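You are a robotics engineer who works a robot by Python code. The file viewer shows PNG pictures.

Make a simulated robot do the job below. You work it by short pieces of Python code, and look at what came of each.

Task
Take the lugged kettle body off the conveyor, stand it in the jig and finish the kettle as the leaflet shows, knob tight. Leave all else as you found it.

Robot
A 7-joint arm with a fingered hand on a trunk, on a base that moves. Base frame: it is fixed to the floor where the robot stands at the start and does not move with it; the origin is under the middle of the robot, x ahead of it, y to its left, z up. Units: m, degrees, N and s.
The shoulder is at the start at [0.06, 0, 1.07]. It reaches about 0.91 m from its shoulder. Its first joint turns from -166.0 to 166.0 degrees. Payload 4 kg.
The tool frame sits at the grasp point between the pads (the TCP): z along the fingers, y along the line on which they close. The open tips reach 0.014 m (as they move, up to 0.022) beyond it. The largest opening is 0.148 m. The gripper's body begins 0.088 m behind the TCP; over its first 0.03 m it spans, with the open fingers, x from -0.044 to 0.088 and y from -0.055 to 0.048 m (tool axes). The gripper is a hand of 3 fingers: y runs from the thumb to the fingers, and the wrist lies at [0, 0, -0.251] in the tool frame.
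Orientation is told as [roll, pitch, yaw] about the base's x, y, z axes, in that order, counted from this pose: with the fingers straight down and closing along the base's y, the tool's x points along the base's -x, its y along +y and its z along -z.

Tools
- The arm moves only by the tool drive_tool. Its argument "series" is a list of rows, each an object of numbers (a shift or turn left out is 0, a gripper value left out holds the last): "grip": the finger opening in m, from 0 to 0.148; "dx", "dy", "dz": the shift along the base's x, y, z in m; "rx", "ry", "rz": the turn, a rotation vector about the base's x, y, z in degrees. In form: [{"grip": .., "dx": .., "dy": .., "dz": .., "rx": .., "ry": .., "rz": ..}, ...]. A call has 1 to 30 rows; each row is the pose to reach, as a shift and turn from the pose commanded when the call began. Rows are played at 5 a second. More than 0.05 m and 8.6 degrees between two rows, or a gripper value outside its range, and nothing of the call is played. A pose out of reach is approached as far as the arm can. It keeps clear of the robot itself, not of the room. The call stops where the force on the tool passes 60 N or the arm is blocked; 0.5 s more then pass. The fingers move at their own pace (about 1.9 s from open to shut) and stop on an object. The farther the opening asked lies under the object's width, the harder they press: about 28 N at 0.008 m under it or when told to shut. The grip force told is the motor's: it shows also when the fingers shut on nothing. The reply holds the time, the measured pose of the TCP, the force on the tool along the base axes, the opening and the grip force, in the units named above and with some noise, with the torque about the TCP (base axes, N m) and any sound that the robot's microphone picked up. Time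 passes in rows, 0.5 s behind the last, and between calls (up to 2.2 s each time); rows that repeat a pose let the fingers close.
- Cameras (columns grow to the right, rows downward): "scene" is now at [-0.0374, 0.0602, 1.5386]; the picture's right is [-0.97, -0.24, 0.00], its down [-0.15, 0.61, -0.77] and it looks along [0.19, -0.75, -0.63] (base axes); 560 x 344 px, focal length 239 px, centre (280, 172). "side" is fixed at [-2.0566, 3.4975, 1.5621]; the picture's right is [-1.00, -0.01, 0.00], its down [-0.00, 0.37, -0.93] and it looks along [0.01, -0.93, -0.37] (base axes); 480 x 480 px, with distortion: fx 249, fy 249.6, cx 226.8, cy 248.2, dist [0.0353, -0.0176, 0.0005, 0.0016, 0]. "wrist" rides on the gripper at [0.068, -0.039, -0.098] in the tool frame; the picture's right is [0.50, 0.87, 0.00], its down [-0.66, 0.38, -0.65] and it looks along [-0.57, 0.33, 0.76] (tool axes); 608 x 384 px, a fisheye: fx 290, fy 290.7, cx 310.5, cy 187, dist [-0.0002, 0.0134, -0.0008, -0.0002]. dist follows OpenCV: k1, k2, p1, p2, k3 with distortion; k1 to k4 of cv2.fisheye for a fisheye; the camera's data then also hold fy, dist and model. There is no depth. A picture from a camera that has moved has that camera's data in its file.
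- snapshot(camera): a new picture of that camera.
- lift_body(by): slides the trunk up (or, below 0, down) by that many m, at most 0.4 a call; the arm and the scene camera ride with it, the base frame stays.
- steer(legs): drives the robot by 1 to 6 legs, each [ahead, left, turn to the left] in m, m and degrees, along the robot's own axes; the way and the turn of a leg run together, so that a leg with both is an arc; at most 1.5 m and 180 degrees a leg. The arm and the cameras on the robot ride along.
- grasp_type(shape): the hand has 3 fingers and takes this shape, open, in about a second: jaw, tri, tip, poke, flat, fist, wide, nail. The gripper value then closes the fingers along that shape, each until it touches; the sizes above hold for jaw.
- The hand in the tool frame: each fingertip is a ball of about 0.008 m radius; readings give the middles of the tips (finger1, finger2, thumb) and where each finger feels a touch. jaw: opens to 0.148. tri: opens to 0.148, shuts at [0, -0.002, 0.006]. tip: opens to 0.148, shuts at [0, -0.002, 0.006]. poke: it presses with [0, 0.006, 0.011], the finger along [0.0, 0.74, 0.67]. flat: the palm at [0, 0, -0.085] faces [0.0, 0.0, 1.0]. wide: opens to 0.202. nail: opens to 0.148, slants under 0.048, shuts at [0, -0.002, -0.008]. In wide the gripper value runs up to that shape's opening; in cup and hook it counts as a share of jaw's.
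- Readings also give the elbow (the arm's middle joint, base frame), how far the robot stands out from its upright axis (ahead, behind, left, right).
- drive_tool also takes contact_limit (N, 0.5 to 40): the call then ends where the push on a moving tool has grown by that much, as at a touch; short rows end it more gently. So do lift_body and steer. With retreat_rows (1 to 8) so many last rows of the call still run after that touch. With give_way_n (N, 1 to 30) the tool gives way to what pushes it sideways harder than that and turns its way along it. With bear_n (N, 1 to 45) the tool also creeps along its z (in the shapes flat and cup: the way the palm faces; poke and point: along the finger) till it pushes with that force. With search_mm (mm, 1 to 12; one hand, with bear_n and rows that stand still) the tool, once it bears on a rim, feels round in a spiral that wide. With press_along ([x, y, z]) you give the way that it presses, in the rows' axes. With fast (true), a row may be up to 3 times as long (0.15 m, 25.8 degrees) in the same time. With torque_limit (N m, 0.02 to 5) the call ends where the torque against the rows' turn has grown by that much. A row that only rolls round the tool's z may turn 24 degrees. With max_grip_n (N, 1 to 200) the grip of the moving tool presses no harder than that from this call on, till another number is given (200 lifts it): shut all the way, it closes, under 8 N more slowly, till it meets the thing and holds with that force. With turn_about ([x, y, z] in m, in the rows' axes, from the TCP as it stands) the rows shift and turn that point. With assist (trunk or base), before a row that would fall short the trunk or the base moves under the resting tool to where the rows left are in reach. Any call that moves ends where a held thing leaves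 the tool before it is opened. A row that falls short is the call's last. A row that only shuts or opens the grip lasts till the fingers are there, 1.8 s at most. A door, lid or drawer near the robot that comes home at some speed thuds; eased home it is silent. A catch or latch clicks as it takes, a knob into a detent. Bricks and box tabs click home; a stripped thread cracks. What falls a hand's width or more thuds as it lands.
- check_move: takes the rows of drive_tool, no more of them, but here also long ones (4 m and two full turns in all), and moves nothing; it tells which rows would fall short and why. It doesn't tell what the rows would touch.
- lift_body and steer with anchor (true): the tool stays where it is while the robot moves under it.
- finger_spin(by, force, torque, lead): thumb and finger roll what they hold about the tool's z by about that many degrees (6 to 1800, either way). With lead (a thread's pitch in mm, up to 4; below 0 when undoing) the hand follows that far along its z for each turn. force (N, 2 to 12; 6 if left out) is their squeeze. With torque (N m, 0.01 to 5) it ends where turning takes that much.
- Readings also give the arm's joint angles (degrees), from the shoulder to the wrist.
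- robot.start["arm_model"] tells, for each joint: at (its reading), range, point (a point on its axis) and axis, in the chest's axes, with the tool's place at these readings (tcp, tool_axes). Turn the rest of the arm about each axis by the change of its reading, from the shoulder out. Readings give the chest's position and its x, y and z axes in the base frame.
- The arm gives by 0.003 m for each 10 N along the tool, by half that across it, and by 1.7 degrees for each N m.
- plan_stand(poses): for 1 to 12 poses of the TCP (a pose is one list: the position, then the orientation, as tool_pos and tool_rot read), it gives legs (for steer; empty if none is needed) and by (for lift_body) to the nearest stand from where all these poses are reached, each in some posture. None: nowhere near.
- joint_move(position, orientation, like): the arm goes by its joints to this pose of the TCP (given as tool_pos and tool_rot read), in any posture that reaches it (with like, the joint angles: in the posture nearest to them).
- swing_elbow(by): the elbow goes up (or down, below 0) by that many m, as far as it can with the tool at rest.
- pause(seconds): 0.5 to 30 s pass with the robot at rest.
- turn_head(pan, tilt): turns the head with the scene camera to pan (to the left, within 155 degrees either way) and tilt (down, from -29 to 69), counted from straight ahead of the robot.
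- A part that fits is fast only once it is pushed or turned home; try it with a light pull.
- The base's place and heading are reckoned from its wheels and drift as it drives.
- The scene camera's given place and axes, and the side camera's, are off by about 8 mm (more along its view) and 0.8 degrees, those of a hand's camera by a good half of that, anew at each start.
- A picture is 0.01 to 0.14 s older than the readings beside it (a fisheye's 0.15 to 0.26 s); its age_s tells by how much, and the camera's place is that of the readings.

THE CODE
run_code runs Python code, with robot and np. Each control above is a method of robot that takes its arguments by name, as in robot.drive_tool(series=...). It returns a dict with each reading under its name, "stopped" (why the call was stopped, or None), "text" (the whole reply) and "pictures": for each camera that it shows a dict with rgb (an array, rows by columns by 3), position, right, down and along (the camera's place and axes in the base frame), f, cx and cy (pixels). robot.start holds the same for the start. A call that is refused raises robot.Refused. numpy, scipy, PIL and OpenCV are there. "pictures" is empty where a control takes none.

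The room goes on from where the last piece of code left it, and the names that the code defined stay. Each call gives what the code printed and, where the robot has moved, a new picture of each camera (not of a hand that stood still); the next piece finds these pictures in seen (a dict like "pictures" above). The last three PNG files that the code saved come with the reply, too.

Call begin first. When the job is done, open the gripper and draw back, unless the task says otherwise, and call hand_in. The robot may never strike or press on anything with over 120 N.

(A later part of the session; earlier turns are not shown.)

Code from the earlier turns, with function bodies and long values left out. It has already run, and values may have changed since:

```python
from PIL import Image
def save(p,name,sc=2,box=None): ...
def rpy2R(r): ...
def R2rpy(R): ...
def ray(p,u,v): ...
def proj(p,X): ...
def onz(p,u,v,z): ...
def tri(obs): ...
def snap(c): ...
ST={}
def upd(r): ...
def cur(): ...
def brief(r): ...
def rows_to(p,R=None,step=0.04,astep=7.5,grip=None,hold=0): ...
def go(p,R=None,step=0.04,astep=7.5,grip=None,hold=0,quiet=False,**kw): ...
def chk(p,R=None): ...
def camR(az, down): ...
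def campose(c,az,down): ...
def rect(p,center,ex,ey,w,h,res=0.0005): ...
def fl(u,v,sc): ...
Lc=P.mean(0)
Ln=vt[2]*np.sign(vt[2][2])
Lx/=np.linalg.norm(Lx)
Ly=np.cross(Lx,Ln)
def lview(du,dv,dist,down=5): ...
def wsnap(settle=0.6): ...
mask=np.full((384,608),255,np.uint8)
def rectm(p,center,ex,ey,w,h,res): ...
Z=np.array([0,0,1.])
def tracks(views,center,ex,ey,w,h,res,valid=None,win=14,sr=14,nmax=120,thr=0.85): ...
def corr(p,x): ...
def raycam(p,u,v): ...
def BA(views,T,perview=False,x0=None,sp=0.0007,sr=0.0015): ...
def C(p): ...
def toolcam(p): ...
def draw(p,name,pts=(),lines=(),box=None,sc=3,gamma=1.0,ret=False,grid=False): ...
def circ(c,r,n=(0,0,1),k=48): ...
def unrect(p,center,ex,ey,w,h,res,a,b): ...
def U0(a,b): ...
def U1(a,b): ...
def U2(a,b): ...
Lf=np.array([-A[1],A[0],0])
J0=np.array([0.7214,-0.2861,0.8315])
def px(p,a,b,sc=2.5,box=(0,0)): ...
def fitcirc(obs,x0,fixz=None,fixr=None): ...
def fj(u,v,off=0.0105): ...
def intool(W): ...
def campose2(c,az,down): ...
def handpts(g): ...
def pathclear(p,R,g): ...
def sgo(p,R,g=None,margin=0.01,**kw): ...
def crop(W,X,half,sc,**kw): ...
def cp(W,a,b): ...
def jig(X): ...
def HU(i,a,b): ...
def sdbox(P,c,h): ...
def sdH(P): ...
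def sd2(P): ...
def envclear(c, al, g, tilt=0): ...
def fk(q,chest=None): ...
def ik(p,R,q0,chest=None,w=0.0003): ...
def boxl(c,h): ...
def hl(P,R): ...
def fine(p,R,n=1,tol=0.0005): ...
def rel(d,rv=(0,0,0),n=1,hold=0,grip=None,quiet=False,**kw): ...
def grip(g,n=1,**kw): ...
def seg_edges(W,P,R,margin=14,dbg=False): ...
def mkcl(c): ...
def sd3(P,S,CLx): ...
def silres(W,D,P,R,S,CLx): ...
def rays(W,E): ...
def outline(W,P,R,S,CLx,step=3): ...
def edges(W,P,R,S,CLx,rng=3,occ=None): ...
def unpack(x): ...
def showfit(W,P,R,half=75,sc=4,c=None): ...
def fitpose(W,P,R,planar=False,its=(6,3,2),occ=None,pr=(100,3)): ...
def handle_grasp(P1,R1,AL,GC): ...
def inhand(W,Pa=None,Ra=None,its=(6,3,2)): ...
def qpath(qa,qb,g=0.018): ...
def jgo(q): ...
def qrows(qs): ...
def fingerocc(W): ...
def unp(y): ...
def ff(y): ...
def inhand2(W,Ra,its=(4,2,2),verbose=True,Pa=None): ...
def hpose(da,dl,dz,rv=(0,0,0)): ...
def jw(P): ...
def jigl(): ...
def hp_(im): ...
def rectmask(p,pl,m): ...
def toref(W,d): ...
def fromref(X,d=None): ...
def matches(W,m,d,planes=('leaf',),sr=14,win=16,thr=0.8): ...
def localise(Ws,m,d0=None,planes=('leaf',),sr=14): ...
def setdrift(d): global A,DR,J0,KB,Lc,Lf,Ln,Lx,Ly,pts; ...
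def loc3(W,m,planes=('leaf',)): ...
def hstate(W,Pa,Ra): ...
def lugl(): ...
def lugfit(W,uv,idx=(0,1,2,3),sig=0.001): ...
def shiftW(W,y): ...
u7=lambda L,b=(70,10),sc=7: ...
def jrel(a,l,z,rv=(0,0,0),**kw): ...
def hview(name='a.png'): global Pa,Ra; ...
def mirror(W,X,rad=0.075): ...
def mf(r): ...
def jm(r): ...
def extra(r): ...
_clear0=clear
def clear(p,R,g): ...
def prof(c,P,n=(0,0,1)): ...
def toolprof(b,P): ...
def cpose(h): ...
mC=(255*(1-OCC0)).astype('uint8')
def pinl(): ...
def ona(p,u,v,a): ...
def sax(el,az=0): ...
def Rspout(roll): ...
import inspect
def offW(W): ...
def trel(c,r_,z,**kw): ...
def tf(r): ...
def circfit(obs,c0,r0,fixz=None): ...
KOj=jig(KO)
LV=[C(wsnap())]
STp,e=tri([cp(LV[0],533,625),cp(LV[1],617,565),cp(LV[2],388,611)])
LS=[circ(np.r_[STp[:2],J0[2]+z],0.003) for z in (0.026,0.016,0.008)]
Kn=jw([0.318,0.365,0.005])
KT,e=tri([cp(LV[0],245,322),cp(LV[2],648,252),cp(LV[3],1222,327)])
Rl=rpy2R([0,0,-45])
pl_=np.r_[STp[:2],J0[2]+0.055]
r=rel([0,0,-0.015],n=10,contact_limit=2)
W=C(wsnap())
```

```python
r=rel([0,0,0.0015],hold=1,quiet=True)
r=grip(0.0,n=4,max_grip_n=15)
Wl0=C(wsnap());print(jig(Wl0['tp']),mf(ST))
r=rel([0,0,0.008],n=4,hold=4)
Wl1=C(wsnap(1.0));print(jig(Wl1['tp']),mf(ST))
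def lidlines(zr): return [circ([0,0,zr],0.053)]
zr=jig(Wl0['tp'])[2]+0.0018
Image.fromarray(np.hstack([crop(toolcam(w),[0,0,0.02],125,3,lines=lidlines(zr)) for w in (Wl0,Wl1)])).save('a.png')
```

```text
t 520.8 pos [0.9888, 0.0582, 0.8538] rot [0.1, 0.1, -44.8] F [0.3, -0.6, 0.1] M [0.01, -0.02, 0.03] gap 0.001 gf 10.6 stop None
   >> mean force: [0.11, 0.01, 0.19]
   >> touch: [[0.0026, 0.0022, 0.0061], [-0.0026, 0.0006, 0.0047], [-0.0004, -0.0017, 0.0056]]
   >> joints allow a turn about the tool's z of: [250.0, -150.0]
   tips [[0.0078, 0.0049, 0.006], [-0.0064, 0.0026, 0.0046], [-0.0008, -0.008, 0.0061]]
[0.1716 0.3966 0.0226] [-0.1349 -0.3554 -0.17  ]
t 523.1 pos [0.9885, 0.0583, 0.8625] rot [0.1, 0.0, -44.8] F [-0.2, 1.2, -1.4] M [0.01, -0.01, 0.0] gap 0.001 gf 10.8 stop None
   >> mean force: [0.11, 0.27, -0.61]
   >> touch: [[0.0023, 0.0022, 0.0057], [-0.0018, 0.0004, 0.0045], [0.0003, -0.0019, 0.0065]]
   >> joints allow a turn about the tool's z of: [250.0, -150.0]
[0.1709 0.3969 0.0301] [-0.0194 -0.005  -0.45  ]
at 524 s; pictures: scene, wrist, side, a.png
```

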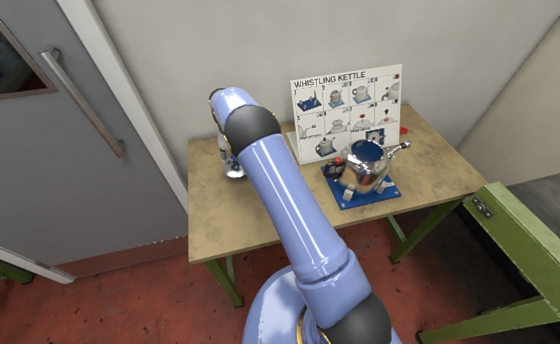

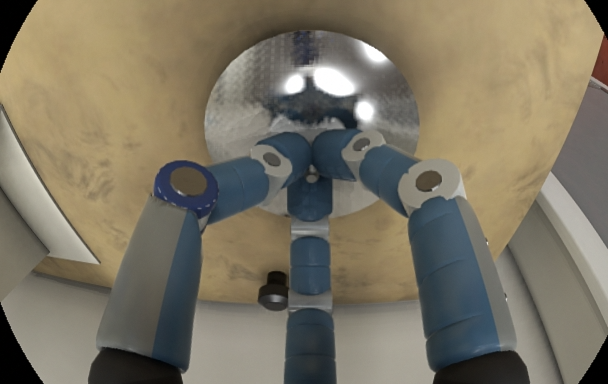

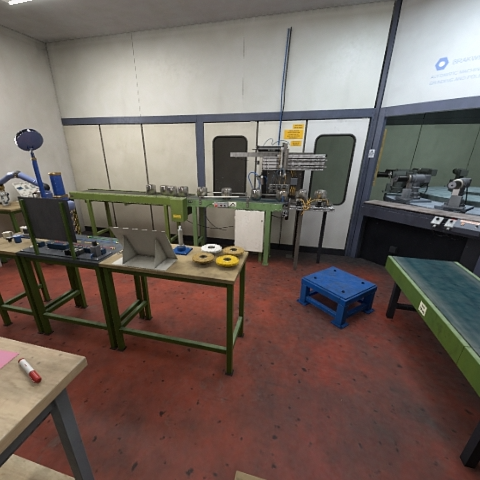

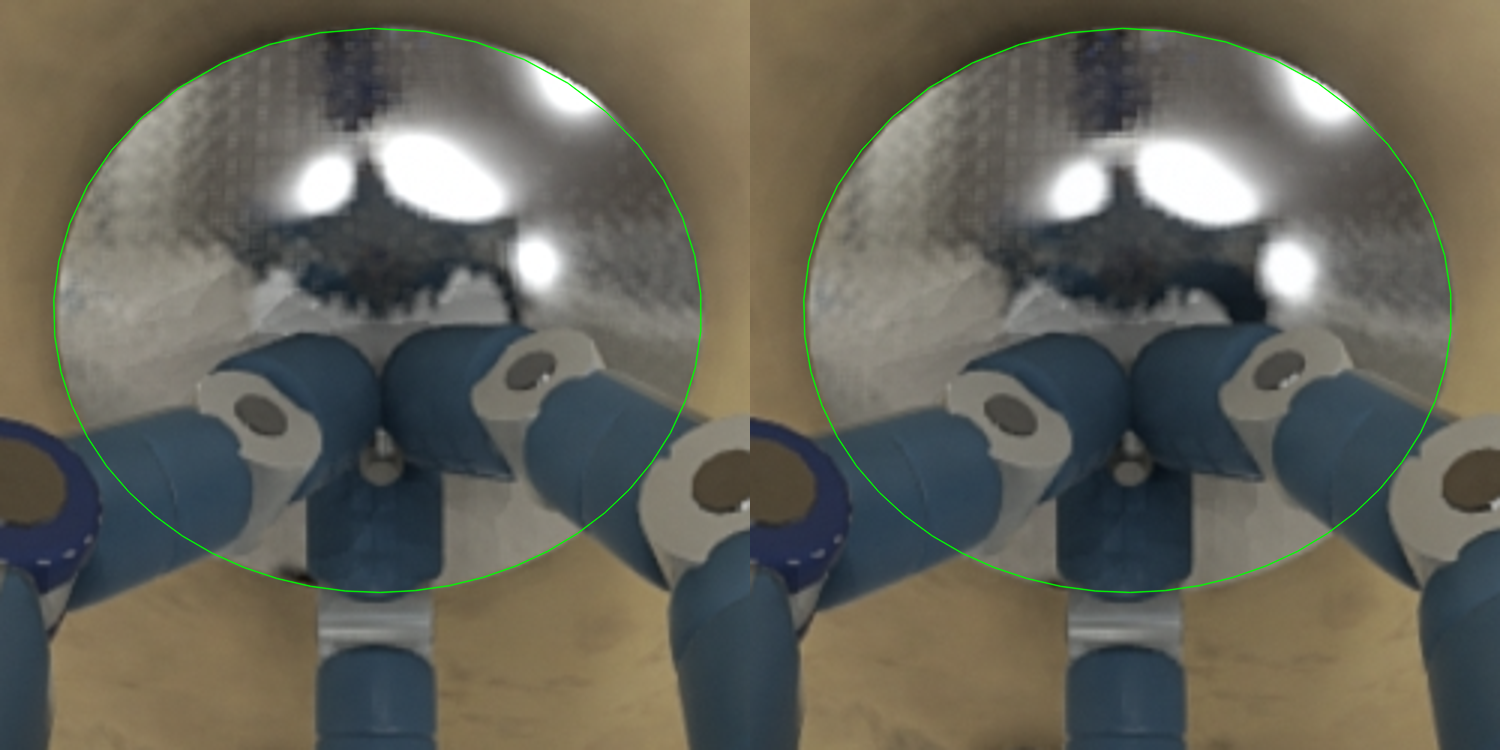

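```python
r=rel([0,0,0.03],n=4,quiet=True)
r=go(jw([0.14,0.385,0.225]),Rl,step=0.02)
Wl2=C(wsnap())
Image.fromarray(crop(toolcam(Wl2),[0,0,0.02],125,3,lines=lidlines(zr))).save('a.png')
Rk=rpy2R([0,0,-60])
pk=jw([KOj[0],KOj[1],0.215])
print(pathclear(pk,Rk,0.001))
r=sgo(pk,Rk,step=0.02);print(ST['joint angles'])
W=fine(pk,Rk);Wl3=loc3(W,mC)
Image.fromarray(crop(toolcam(Wl3),[0,0,0.02],125,3,lines=lidlines(zr))).save('b.png')
print(jig(Wl3['tp']))
```

```text
t 527.4 pos [0.955, 0.0553, 1.058] rot [0.2, -0.2, -45.4] F [-0.6, -0.7, -0.6] M [0.0, -0.02, 0.01] gap 0.002 gf 14.7 stop None
   >> touch: [[0.0027, 0.0021, 0.0049], [-0.0017, 0.0002, 0.0054], [-0.0004, -0.0022, 0.0047]]
   >> joints allow a turn about the tool's z of: [240.0, -130.0]
{'kettle': 0.05, 'table': 0.212, 'leaf': 0.1351, 'spout': 0.1079, 'blocks': 0.1572, 'handle': 0.0787, 'wall': 0.1912}
t 532.7 pos [0.7218, -0.2836, 1.0478] rot [-0.3, 0.1, -59.6] F [-0.3, 0.1, -1.0] M [-0.05, 0.0, -0.01] gap 0.0009 gf 10.7 stop None
   >> touch: [[0.0029, 0.0019, 0.0045], [-0.0021, 0.0007, 0.0061], [0.0009, -0.002, 0.0064]]
   >> joints allow a turn about the tool's z of: [290.0, -90.0]
[14.6, 24.5, -25.6, 85.2, 10.4, 72.9, -85.3]
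fine err mm [ 0.8 -0.2 -1.2] [0.1 0.3 0.1]
loc n 128 med 0.08 extra [ 0.37 -0.34 -0.88]
[-0.0001 -0.0019  0.2154]
at 534 s; pictures: scene, wrist, side, a.png, b.png
```

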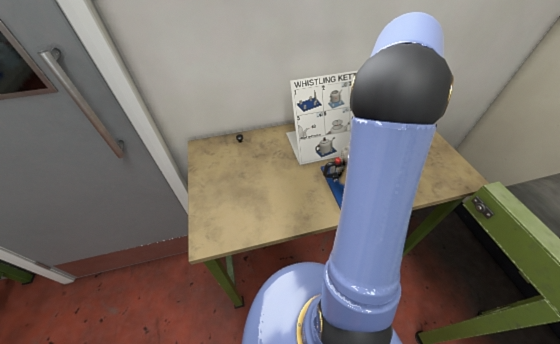

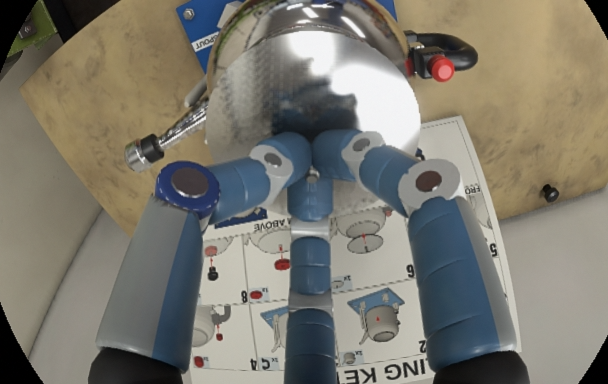

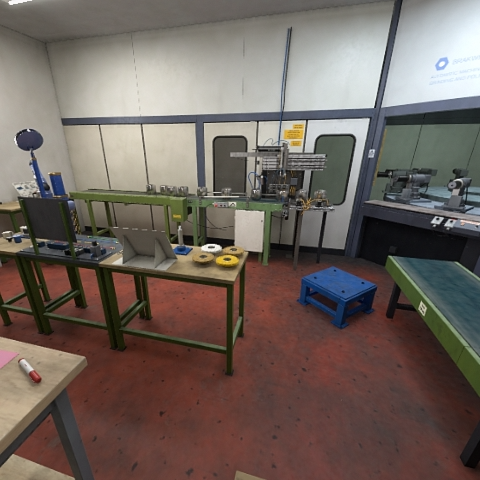

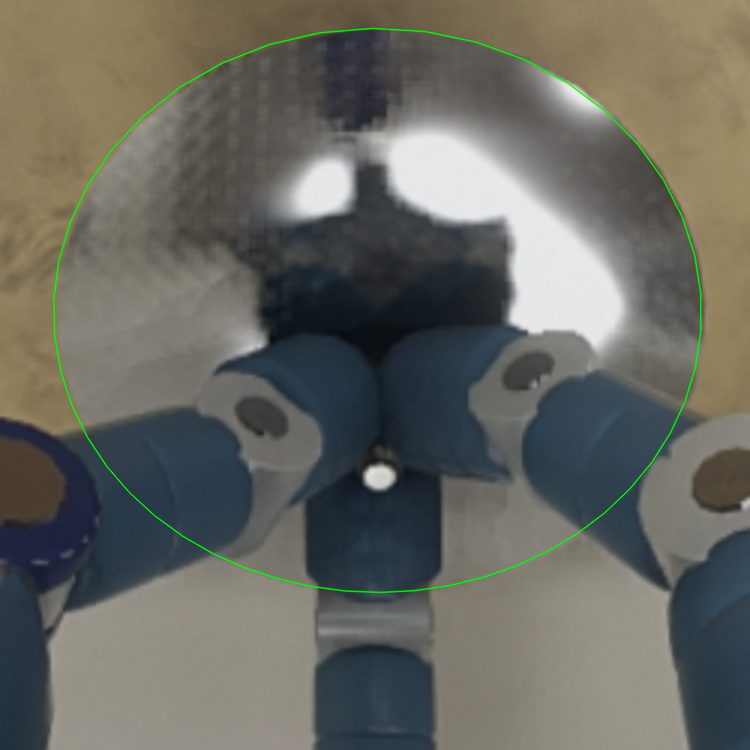

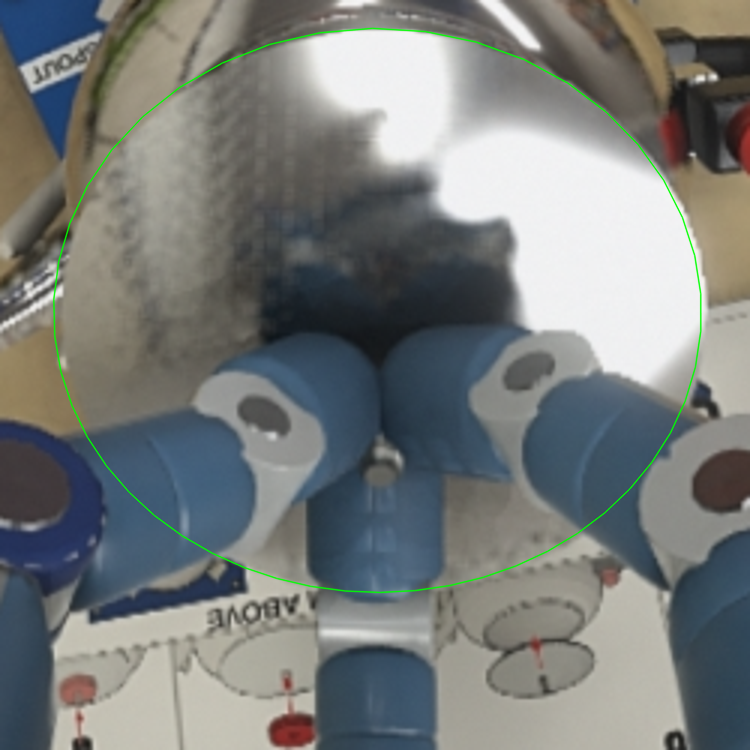

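```python
r=jrel(0.3,-0.5,-27,n=6,hold=2,quiet=True)
W=loc3(C(wsnap(1.0)),mC);F0=mf(ST);print(jig(W['tp']),F0)
tot=0
for i in range(14):
    r=jrel(0,0,-1.2,hold=3,quiet=True);tot+=1.2
    f=mf(r)-F0;print(round(tot,1),f.round(1),np.round(jig(r['tool_pos'])*1e3,1),r['finger_gap'],extra(r))
    if np.linalg.norm(f)>2.5 or extra(r): break
Wl4=loc3(C(wsnap()),mC);print(jig(Wl4['tp']))
Image.fromarray(crop(toolcam(Wl4),[0,0,0.02],125,4,lines=lidlines(zr))).save('b.png')
```

```text
loc n 127 med 0.06 extra [0.02 0.77 1.12]
[ 0.0006 -0.003   0.1881] [ 0.0422 -0.361  -0.79  ]
1.2 [-0.   0.1  0.4] [  1.   -2.9 186.1] 0.0018 []
2.4 [0.  0.3 0.3] [  1.1  -3.9 186.4] 0.0018 []
3.6 [0.2 0.3 0.4] [ -0.   -4.2 184.9] 0.0018 []
4.8 [-0.   0.1  0.4] [ -0.7  -3.9 183.3] 0.001 []
6.0 [0.1 0.4 0.2] [  1.   -4.1 181.2] 0.0012 []
7.2 [0.1 0.5 0.1] [ -0.3  -3.6 180.2] 0.0012 []
8.4 [-0.4  0.6  0.7] [ -0.5  -3.6 179.7] 0.0012 []
9.6 [-1.7  0.8  1.3] [ -0.4  -3.8 179.8] 0.0011 []
10.8 [-1.1  0.6  1.8] [  0.2  -2.3 179.1] 0.0017 []
12.0 [-0.1  0.4  0.6] [  0.2  -2.4 176.7] 0.0017 []
13.2 [-0.5  0.3  2.7] [  0.7  -3.2 175.3] 0.0018 []
loc n 135 med 0.08 extra [-0.54  0.33  1.01]
[ 0.0003 -0.0029  0.176 ]
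at 552 s; pictures: scene, wrist, side, b.png
```

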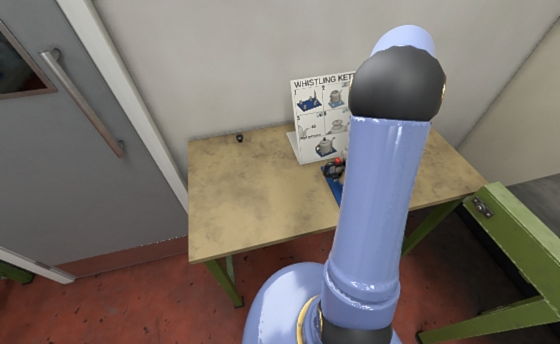

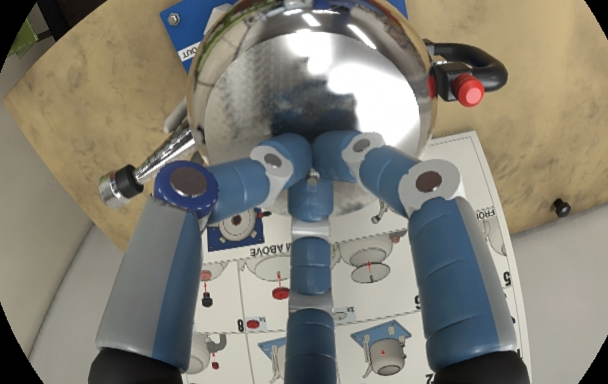

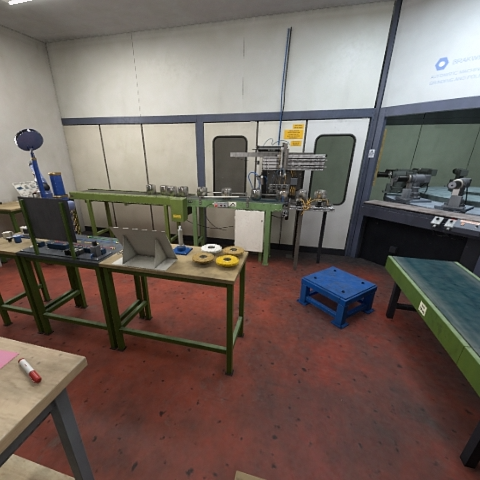

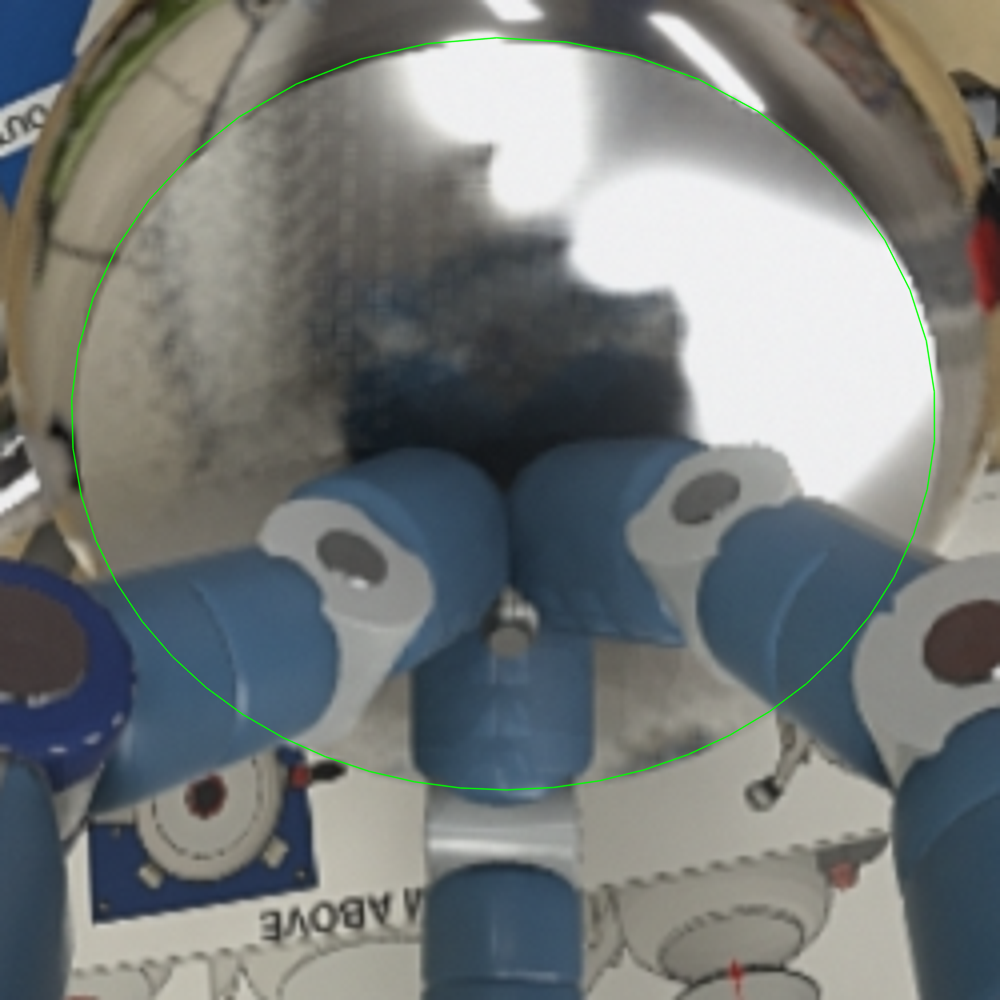

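```python
for i in range(12):
    r=jrel(0,0,-0.8,hold=3,quiet=True);tot+=0.8
    f=mf(r)-F0;print(round(tot,1),f.round(1),np.round(jig(r['tool_pos'])*1e3,1),r['finger_gap'],extra(r))
    if np.linalg.norm(f)>15 or extra(r): break
Wl5=loc3(C(wsnap()),mC);print(jig(Wl5['tp']))
Image.fromarray(crop(toolcam(Wl5),[0,0,0.02],125,4,lines=lidlines(zr))).save('b.png')
```

```text
14.0 [0.  0.7 3.4] [  0.7  -3.2 175.1] 0.0018 []
14.8 [-0.   0.5  4. ] [  0.7  -3.2 175. ] 0.0018 []
15.6 [-0.1  0.3  6.3] [  0.1  -3.2 175.7] 0.0023 []
16.4 [-0.   0.5  8.5] [  0.   -3.3 175.4] 0.0023 []
17.2 [0.2 0.2 8.4] [  0.   -3.3 175.5] 0.0022 []
18.0 [-0.   0.3 10.2] [  0.   -3.2 175.2] 0.0022 []
18.8 [ 0.1  0.5 13.4] [  0.9  -3.8 174.2] 0.0022 []
19.6 [ 0.6  0.3 15.1] [  0.8  -3.8 174.2] 0.0022 ['heard: snap']
loc n 132 med 0.07 extra [0.26 1.19 1.03]
[ 0.0002 -0.0028  0.1746]
at 563 s; pictures: scene, wrist, side, b.png
```

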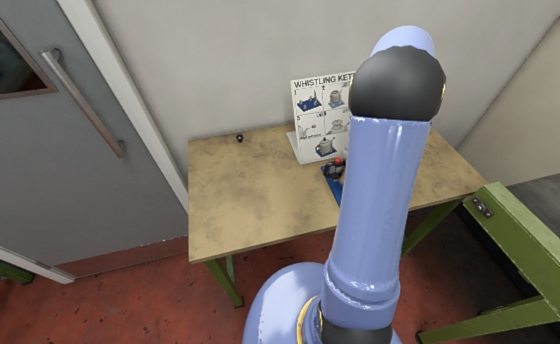

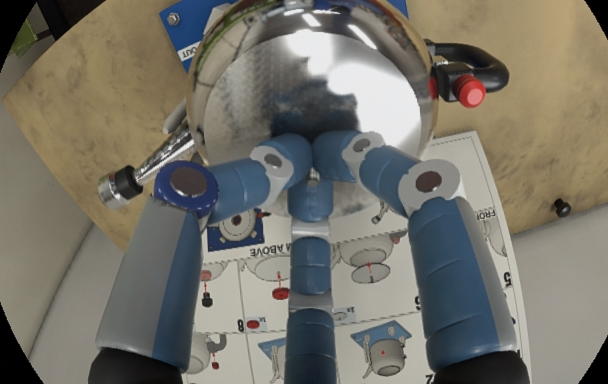

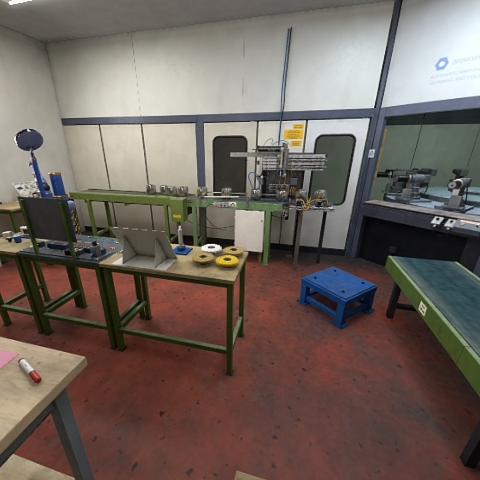

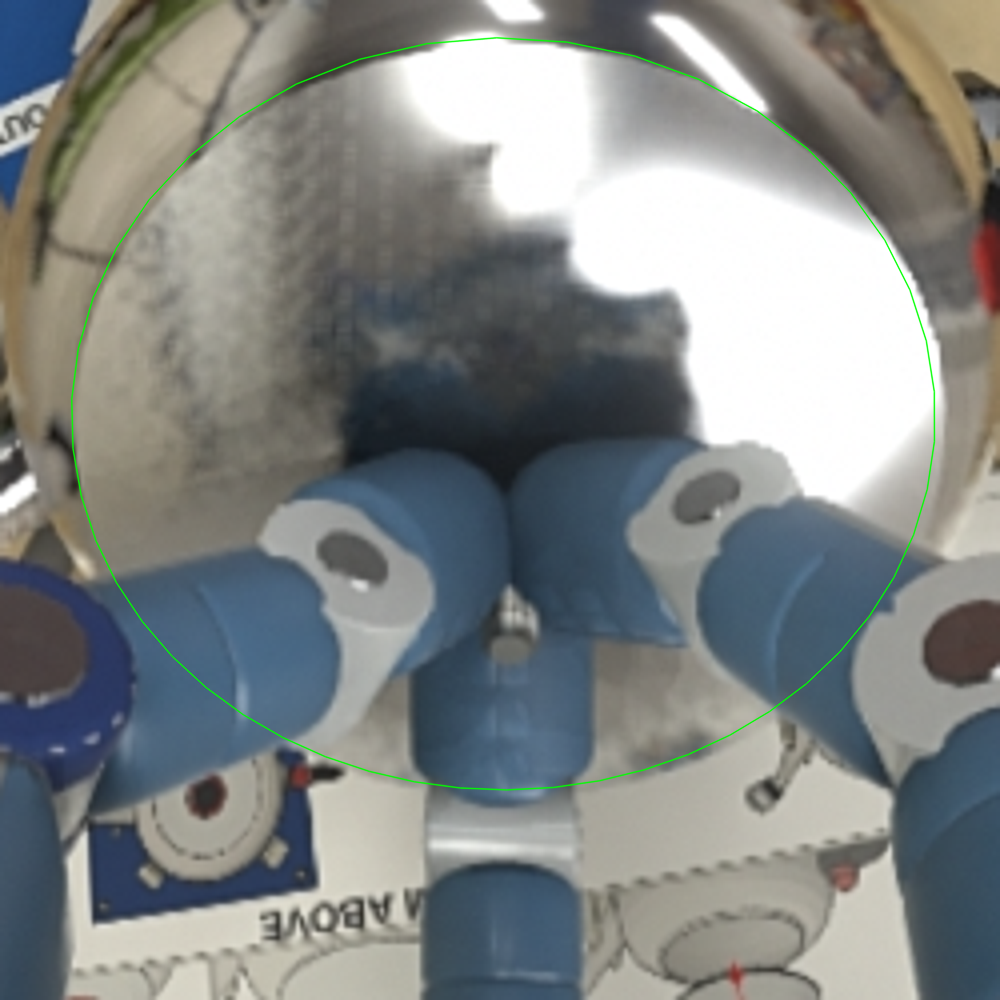

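```python
r=jrel(0,0,5,n=5,hold=3,quiet=True);print((mf(r)-F0).round(1))
for i in range(7):
    r=jrel(0,0,0.7,hold=3,quiet=True)
    f=mf(r)-F0;print(f.round(1),np.round(jig(r['tool_pos'])*1e3,1),r['finger_gap'],extra(r))
    if f[2]<-2.2 or extra(r): break
r=jrel(0,0,-0.8,hold=2,quiet=True)
r=grip(0.04,n=2)
r=jrel(0,0,25,n=4,quiet=True)
r=grip(0.148,n=2)
SV=[loc3(C(wsnap()),mask)]
Stud=jw([0,-0.002,0.178])
Image.fromarray(crop(SV[0],Stud,110,4,pts=[Stud])).save('a.png')
```

```text
[-0.1  0.9  4.4]
[-0.1  0.7  4.2] [  0.1  -3.2 175.5] 0.0018 []
[-0.1  0.5  2.4] [  0.1  -2.9 175.8] 0.0022 []
[0.3 1.3 2.3] [  0.1  -2.9 175.9] 0.0019 []
[-0.   1.2 -0.4] [  1.1  -2.6 175.7] 0.0018 []
[-0.6  0.5 -1.2] [  1.   -3.1 175.7] 0.0021 []
[-0.3  0.5 -3.8] [  0.8  -2.6 176.6] 0.0024 []
t 576.2 pos [0.7231, -0.2847, 1.0097] rot [0.2, -0.2, -60.1] F [-0.1, 0.4, 0.1] M [-0.03, 0.01, 0.01] gap 0.0376 gf 0.1 stop None
   >> mean force: [-0.08, -0.04, -0.55]
   >> joints allow a turn about the tool's z of: [290.0, -100.0]
   tips [[0.0235, 0.0143, 0.0064], [-0.0243, 0.0145, 0.0062], [-0.0005, -0.0272, 0.0066]]
t 579.4 pos [0.722, -0.2856, 1.034] rot [0.2, -0.2, -60.1] F [0.2, -0.1, -0.2] M [-0.02, -0.02, -0.03] gap 0.1462 gf 0.1 stop None
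   >> mean force: [-0.18, 0.12, -0.09]
   >> joints allow a turn about the tool's z of: [290.0, -90.0]
   tips [[0.0717, 0.0412, 0.0059], [-0.0714, 0.0408, 0.0056], [0.0, -0.0806, 0.0061]]
loc n 250 med 0.07 extra [ 0.8   0.46 -0.07]
at 580 s; pictures: scene, wrist, side, a.png
```

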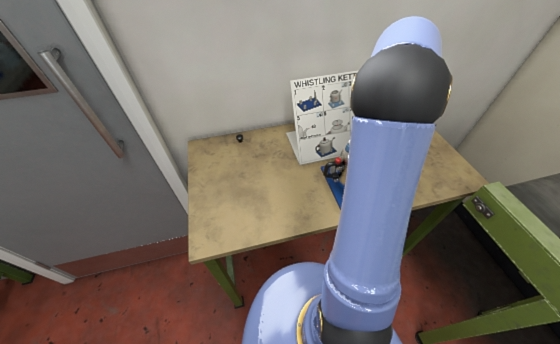

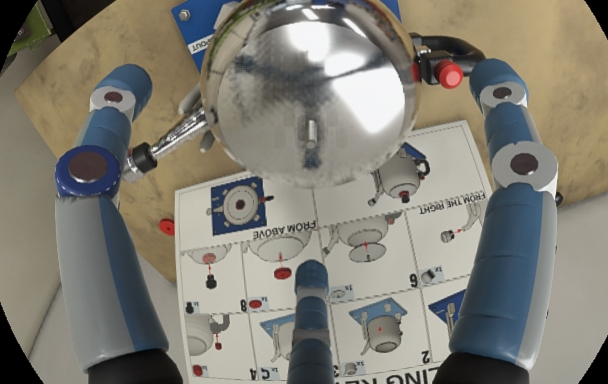

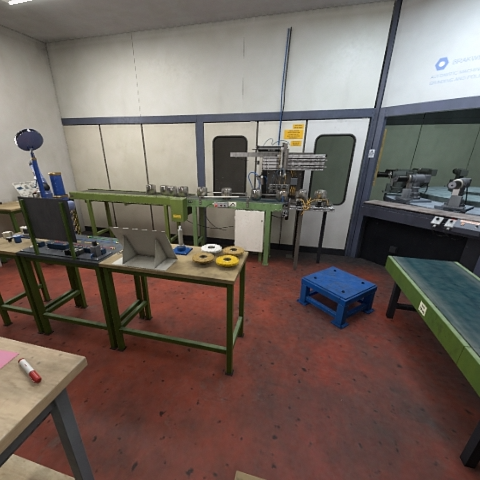

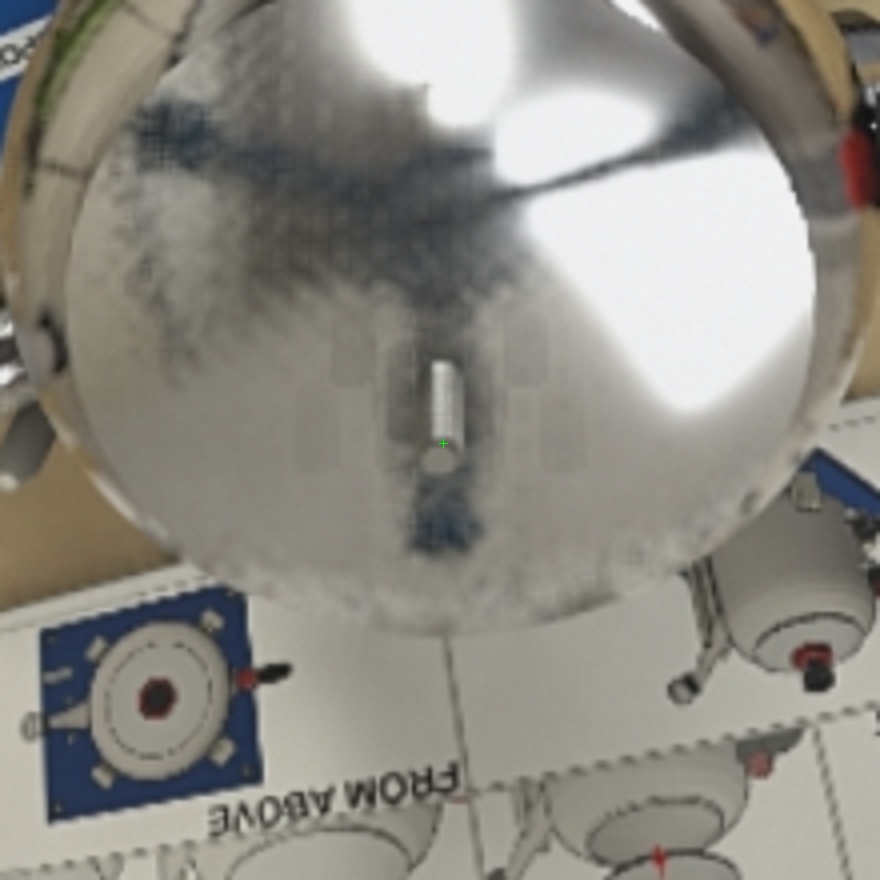

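```python
r=sgo(jw([0,0,0.215]),rpy2R([0,0,0]),astep=8,quiet=True);SV.append(loc3(C(wsnap()),mask))
r=sgo(jw([0,0,0.215]),rpy2R([0,0,-115]),astep=8,quiet=True);SV.append(loc3(C(wsnap()),mask))
Image.fromarray(np.hstack([crop(w,Stud,25,10) for w in SV])).save('a.png')
r=sgo(jw([-0.03,0.05,0.30]),rpy2R([0,0,-70]),astep=8);print(ST['joint angles'],ST['stands out'])
b=jig(np.r_[ST['robot x, y, heading'][:2],0]);print(b,ST['robot x, y, heading'])
```

```text
loc n 130 med 0.07 extra [-0.97  0.32  1.15]
loc n 162 med 0.07 extra [ 0.2  -0.23 -0.18]
t 588.2 pos [0.7072, -0.2285, 1.1335] rot [0.0, -0.5, -70.1] F [-0.5, -0.4, 0.1] M [-0.02, 0.03, 0.0] gap 0.1462 gf 0.1 stop None
   >> joints allow a turn about the tool's z of: [280.0, -110.0]
[7.7, 12.9, -26.8, 85.8, 5.6, 82.2, -68.1] [0.519, 0.349, 0.32, 0.306]
[-0.4687  0.2569 -0.832 ] [0.334, 0.0841, -13.7]
at 588 s; pictures: scene, wrist, side, a.png
```

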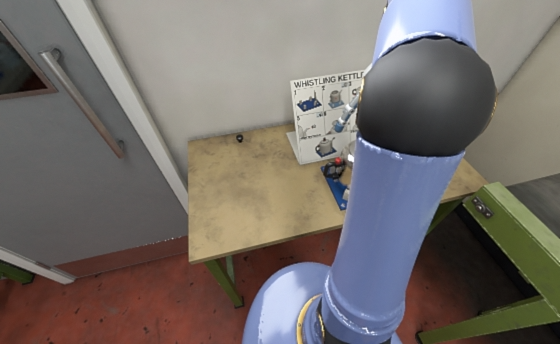

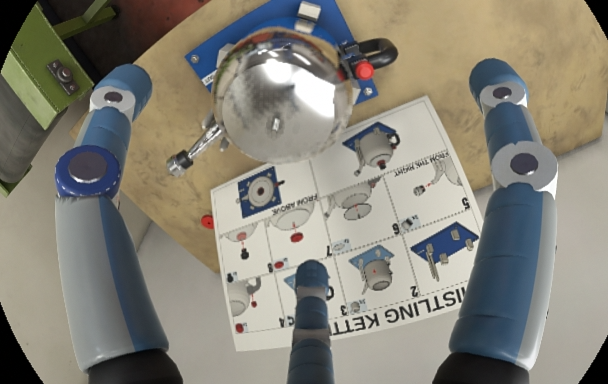

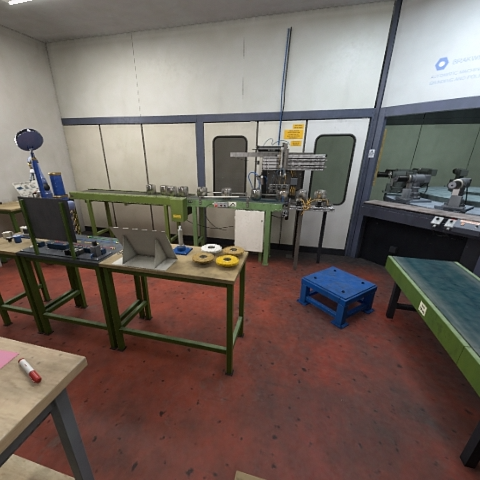

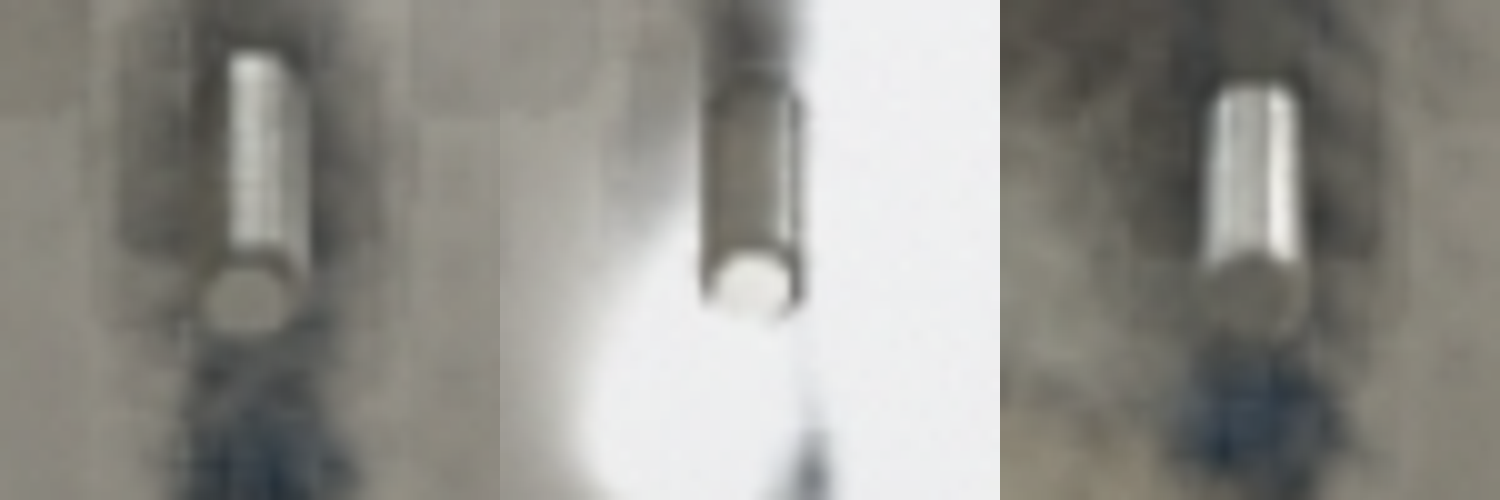

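```python
Stud,e=tri([cp(SV[0],245,300),cp(SV[1],752,287),cp(SV[2],1252,297)]);Studj=jig(Stud);print(np.round(Studj*1e3,1),e)
def basemove(a,l,turn=0,**kw):
    x,y,h=ST['robot x, y, heading'];T_=jw([a,l,0]);d=T_[:2]-[x,y];c,s=np.cos(np.radians(h)),np.sin(np.radians(h))
    r=upd(robot.steer(legs=[[float(c*d[0]+s*d[1]),float(-s*d[0]+c*d[1]),float(turn)]],**kw));brief(r);print('base',jig(np.r_[ST['robot x, y, heading'][:2],0])[:2],ST['robot x, y, heading'],extra(r));return r
r=basemove(-0.465,-0.03)
r=basemove(-0.435,-0.03)
r=sgo(jw([-0.02,-0.08,0.29]),rpy2R([0,0,-55]),quiet=True)
Wk2=C(wsnap());dd=localise([Wk2],mask,sr=22)
Dj=np.array([0.205,-0.32,-0.008])
for yaw in (-80,-110,-140,-170,160,130):
    Rr=rpy2R([0,0,yaw]);print(yaw,clear(jw([0.205,-0.32,0.004]),Rr,0.05)['leaf'],clear(jw([0.205,-0.32,0.07]),Rr,0.05)['leaf'],ik(jw([0.205,-0.32,0.004]),Rr,[30,55,0,55,0,70,-30])[0].round(),ik(jw([0.205,-0.32,0.004]),Rr,[30,55,0,55,0,70,-30])[1].round(4))
```

```text
[ -0.   -2.5 181.4] [0.5, 0.1, 0.4]
t 590.5 pos [0.6387, -0.5122, 1.1328] rot [-0.1, -0.4, -70.2] F [0.0, 0.6, -0.2] M [-0.02, 0.0, -0.01] gap 0.1462 gf 0.0 stop None
base [-0.458  -0.0369] [0.2704, -0.2029, -13.3] []
t 591.5 pos [0.6637, -0.5107, 1.133] rot [-0.1, -0.4, -70.2] F [-0.2, -0.1, 0.3] M [0.0, 0.02, 0.0] gap 0.1462 gf 0.0 stop None
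base [-0.4407 -0.0299] [0.2889, -0.2005, -13.2] []
n [312] med px 0.05 drift mm [-1.1   2.02 -0.49] deg -0.1
-80 -0.0736 -0.0407 [ 29.  71.   3.  35.  -3.  74. -50.] 0.0
-110 -0.0871 -0.0542 [ 27.  71.  -1.  35.   1.  74. -21.] 0.0
-140 -0.0366 -0.0037 [26. 71. -5. 34.  5. 74.  7.] 0.0
-170 -0.0712 -0.0383 [25. 72. -9. 34.  9. 74. 36.] 0.0
160 -0.0944 -0.0615 [ 24.  72. -13.  34.  12.  75.  65.] 0.0
130 -0.0871 -0.0542 [ 23.  72. -16.  34.  16.  75.  94.] 0.0
at 593 s; pictures: scene, wrist, side
```

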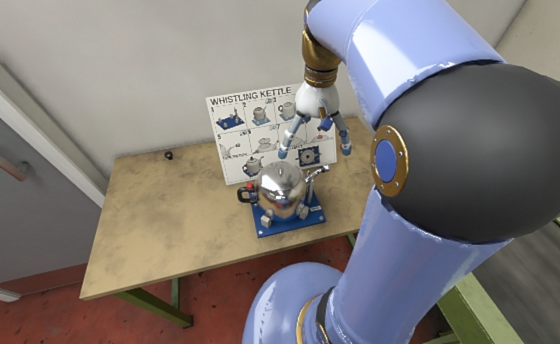

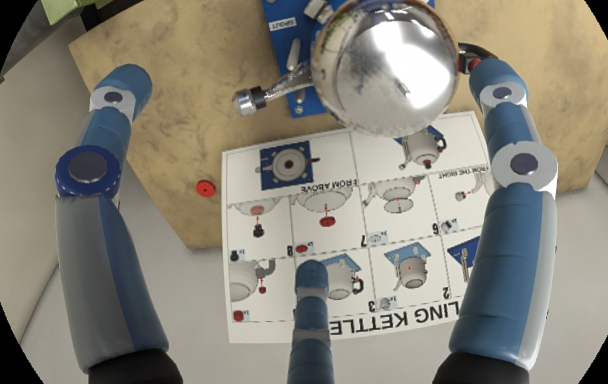

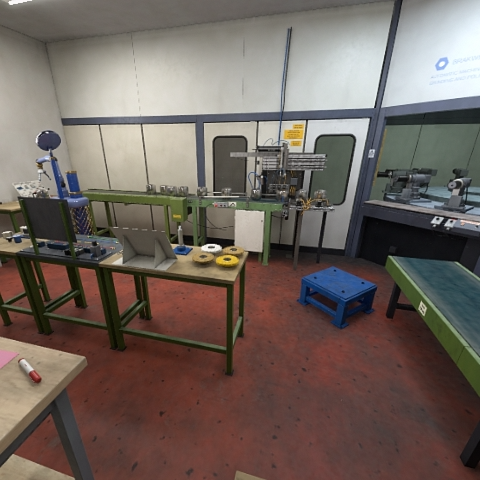

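```python
setdrift(dd);Wk2=loc3(Wk2,mask)
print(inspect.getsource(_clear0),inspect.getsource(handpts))
print(jig(onz(Wk2,206,188,0.826)) if True else '')
Rv=rpy2R([0,0,-60])
r=sgo(jw([0.03,-0.33,0.29]),Rv,quiet=True)
r=sgo(jw([0.06,-0.35,0.11]),Rv,grip=0.08);print(ST['joint angles'])
DV=[C(wsnap())]
save(DV[0],'a.png',2)
```

```text
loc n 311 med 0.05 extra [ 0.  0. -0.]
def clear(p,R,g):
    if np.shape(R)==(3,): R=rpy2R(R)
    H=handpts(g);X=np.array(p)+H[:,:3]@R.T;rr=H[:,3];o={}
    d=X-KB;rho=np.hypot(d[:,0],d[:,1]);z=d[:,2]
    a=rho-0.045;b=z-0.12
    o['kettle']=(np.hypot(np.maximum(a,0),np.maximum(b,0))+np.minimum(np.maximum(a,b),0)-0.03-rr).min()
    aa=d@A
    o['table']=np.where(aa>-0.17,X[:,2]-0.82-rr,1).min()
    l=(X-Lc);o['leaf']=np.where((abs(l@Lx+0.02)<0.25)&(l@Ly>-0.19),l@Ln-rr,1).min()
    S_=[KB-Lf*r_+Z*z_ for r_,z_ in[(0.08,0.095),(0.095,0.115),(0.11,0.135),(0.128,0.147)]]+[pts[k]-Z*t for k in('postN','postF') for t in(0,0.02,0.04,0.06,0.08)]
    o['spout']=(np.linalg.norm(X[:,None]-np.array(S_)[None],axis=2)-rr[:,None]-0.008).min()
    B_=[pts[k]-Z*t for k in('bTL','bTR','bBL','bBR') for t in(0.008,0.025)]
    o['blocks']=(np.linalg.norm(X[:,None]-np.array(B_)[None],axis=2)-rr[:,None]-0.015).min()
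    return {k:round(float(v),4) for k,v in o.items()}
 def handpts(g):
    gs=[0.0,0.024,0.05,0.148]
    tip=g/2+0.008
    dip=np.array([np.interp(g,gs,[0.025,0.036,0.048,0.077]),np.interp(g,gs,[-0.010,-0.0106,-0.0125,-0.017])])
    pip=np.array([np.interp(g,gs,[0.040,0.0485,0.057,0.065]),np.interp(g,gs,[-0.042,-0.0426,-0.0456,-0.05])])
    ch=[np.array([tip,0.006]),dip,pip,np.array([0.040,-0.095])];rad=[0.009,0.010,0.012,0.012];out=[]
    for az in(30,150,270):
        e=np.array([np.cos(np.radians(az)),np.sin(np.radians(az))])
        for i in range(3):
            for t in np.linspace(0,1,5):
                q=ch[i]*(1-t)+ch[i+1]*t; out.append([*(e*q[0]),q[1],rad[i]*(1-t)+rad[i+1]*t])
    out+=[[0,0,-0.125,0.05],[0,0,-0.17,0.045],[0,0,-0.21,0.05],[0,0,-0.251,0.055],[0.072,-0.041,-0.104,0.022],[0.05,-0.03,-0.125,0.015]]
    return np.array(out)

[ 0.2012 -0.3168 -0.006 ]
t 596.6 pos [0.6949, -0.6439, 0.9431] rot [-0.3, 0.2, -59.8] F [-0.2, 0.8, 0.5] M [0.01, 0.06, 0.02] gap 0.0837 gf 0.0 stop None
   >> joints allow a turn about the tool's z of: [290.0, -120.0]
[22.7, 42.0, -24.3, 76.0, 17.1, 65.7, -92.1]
at 597 s; pictures: scene, wrist, side, a.png
```

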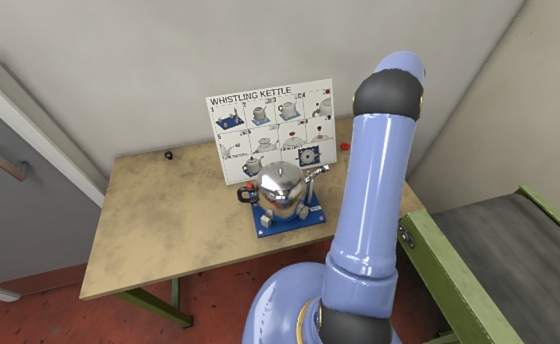

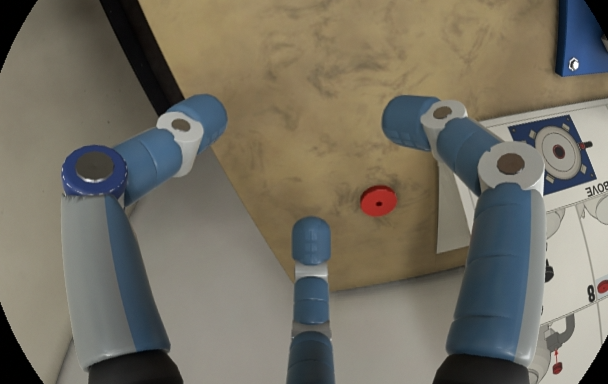

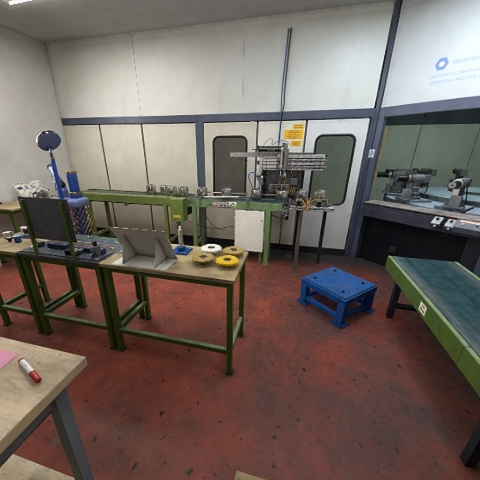

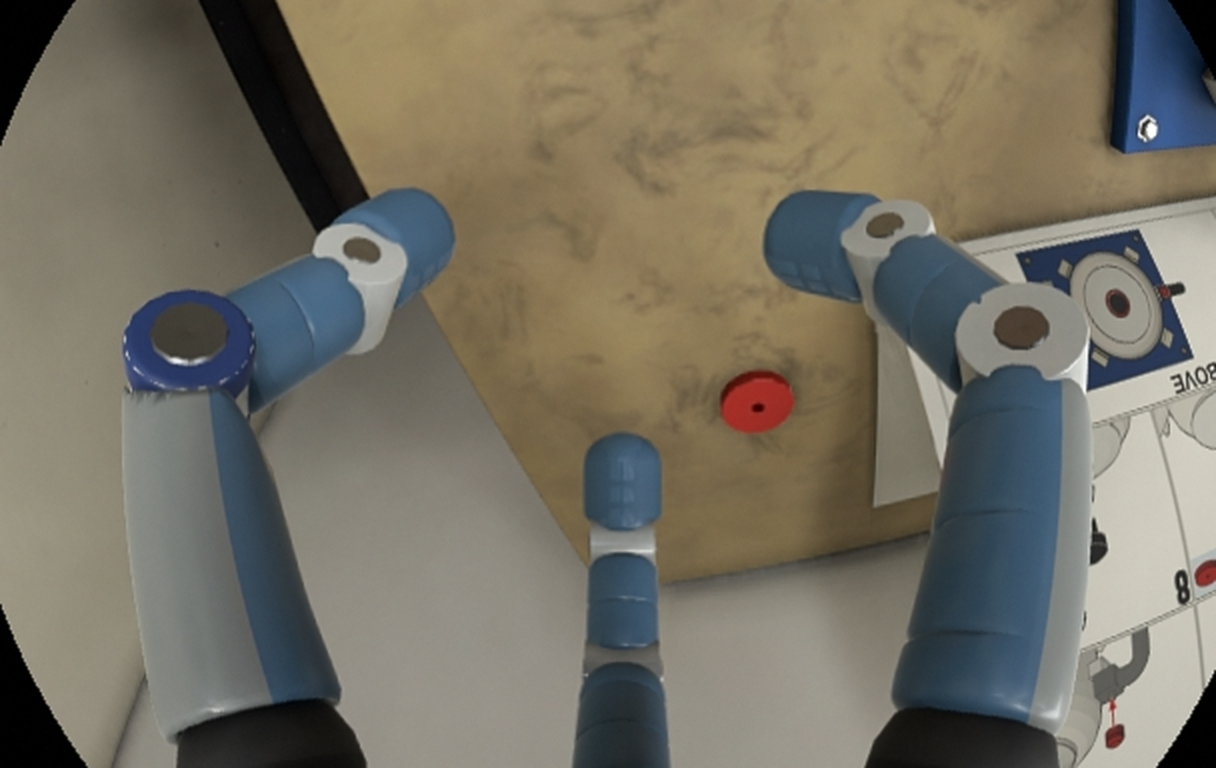

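```python
W=DV[0]
for a_,b_ in [(875,505),(878,350)]: print('base edge',jig(onz(W,a_/2,b_/2,0.822)))
def onleaf(W,u,v):
    o,d=ray(W,u,v);return o+d*((Lc-o)@Ln)/(d@Ln)
for a_,b_ in [(940,460),(905,352)]: print('board edge',jig(onleaf(W,a_/2,b_/2)))
for uv in [(222,151),(229,342),(476,112)]: print('corner',jig(onleaf(Wk2,*uv)))
print('disc',jig(onz(W,379,203.5,0.826)))
print(jig(Lc),Lx@Lf,Ly,Ln)
print('wall right',[jig(onz(W,a_/2,b_/2,0.82)) for a_,b_ in [(430,295),(585,565),(670,583),(920,533)]])
```

```text
base edge [ 0.3261 -0.2508 -0.01  ]
base edge [ 0.1887 -0.2541 -0.01  ]
board edge [ 0.1767 -0.2546  0.0735]
board edge [ 0.1536 -0.2571  0.0333]
corner [ 0.1308 -0.2542 -0.006 ]
corner [ 0.2804 -0.2525  0.2533]
corner [ 0.1287  0.1682 -0.0022]
disc [ 0.2065 -0.3204 -0.006 ]
[ 0.2088 -0.0583  0.1326] -0.9999465811737114 [-0.4848  0.1205 -0.8663] [-0.8407  0.2089  0.4996]
wall right [array([ 0.1012, -0.4559, -0.012 ]), array([ 0.3401, -0.4597, -0.012 ]), array([ 0.3834, -0.4057, -0.012 ]), array([ 0.3824, -0.2102, -0.012 ])]
at 597 s; pictures: none, as the robot has not moved
```

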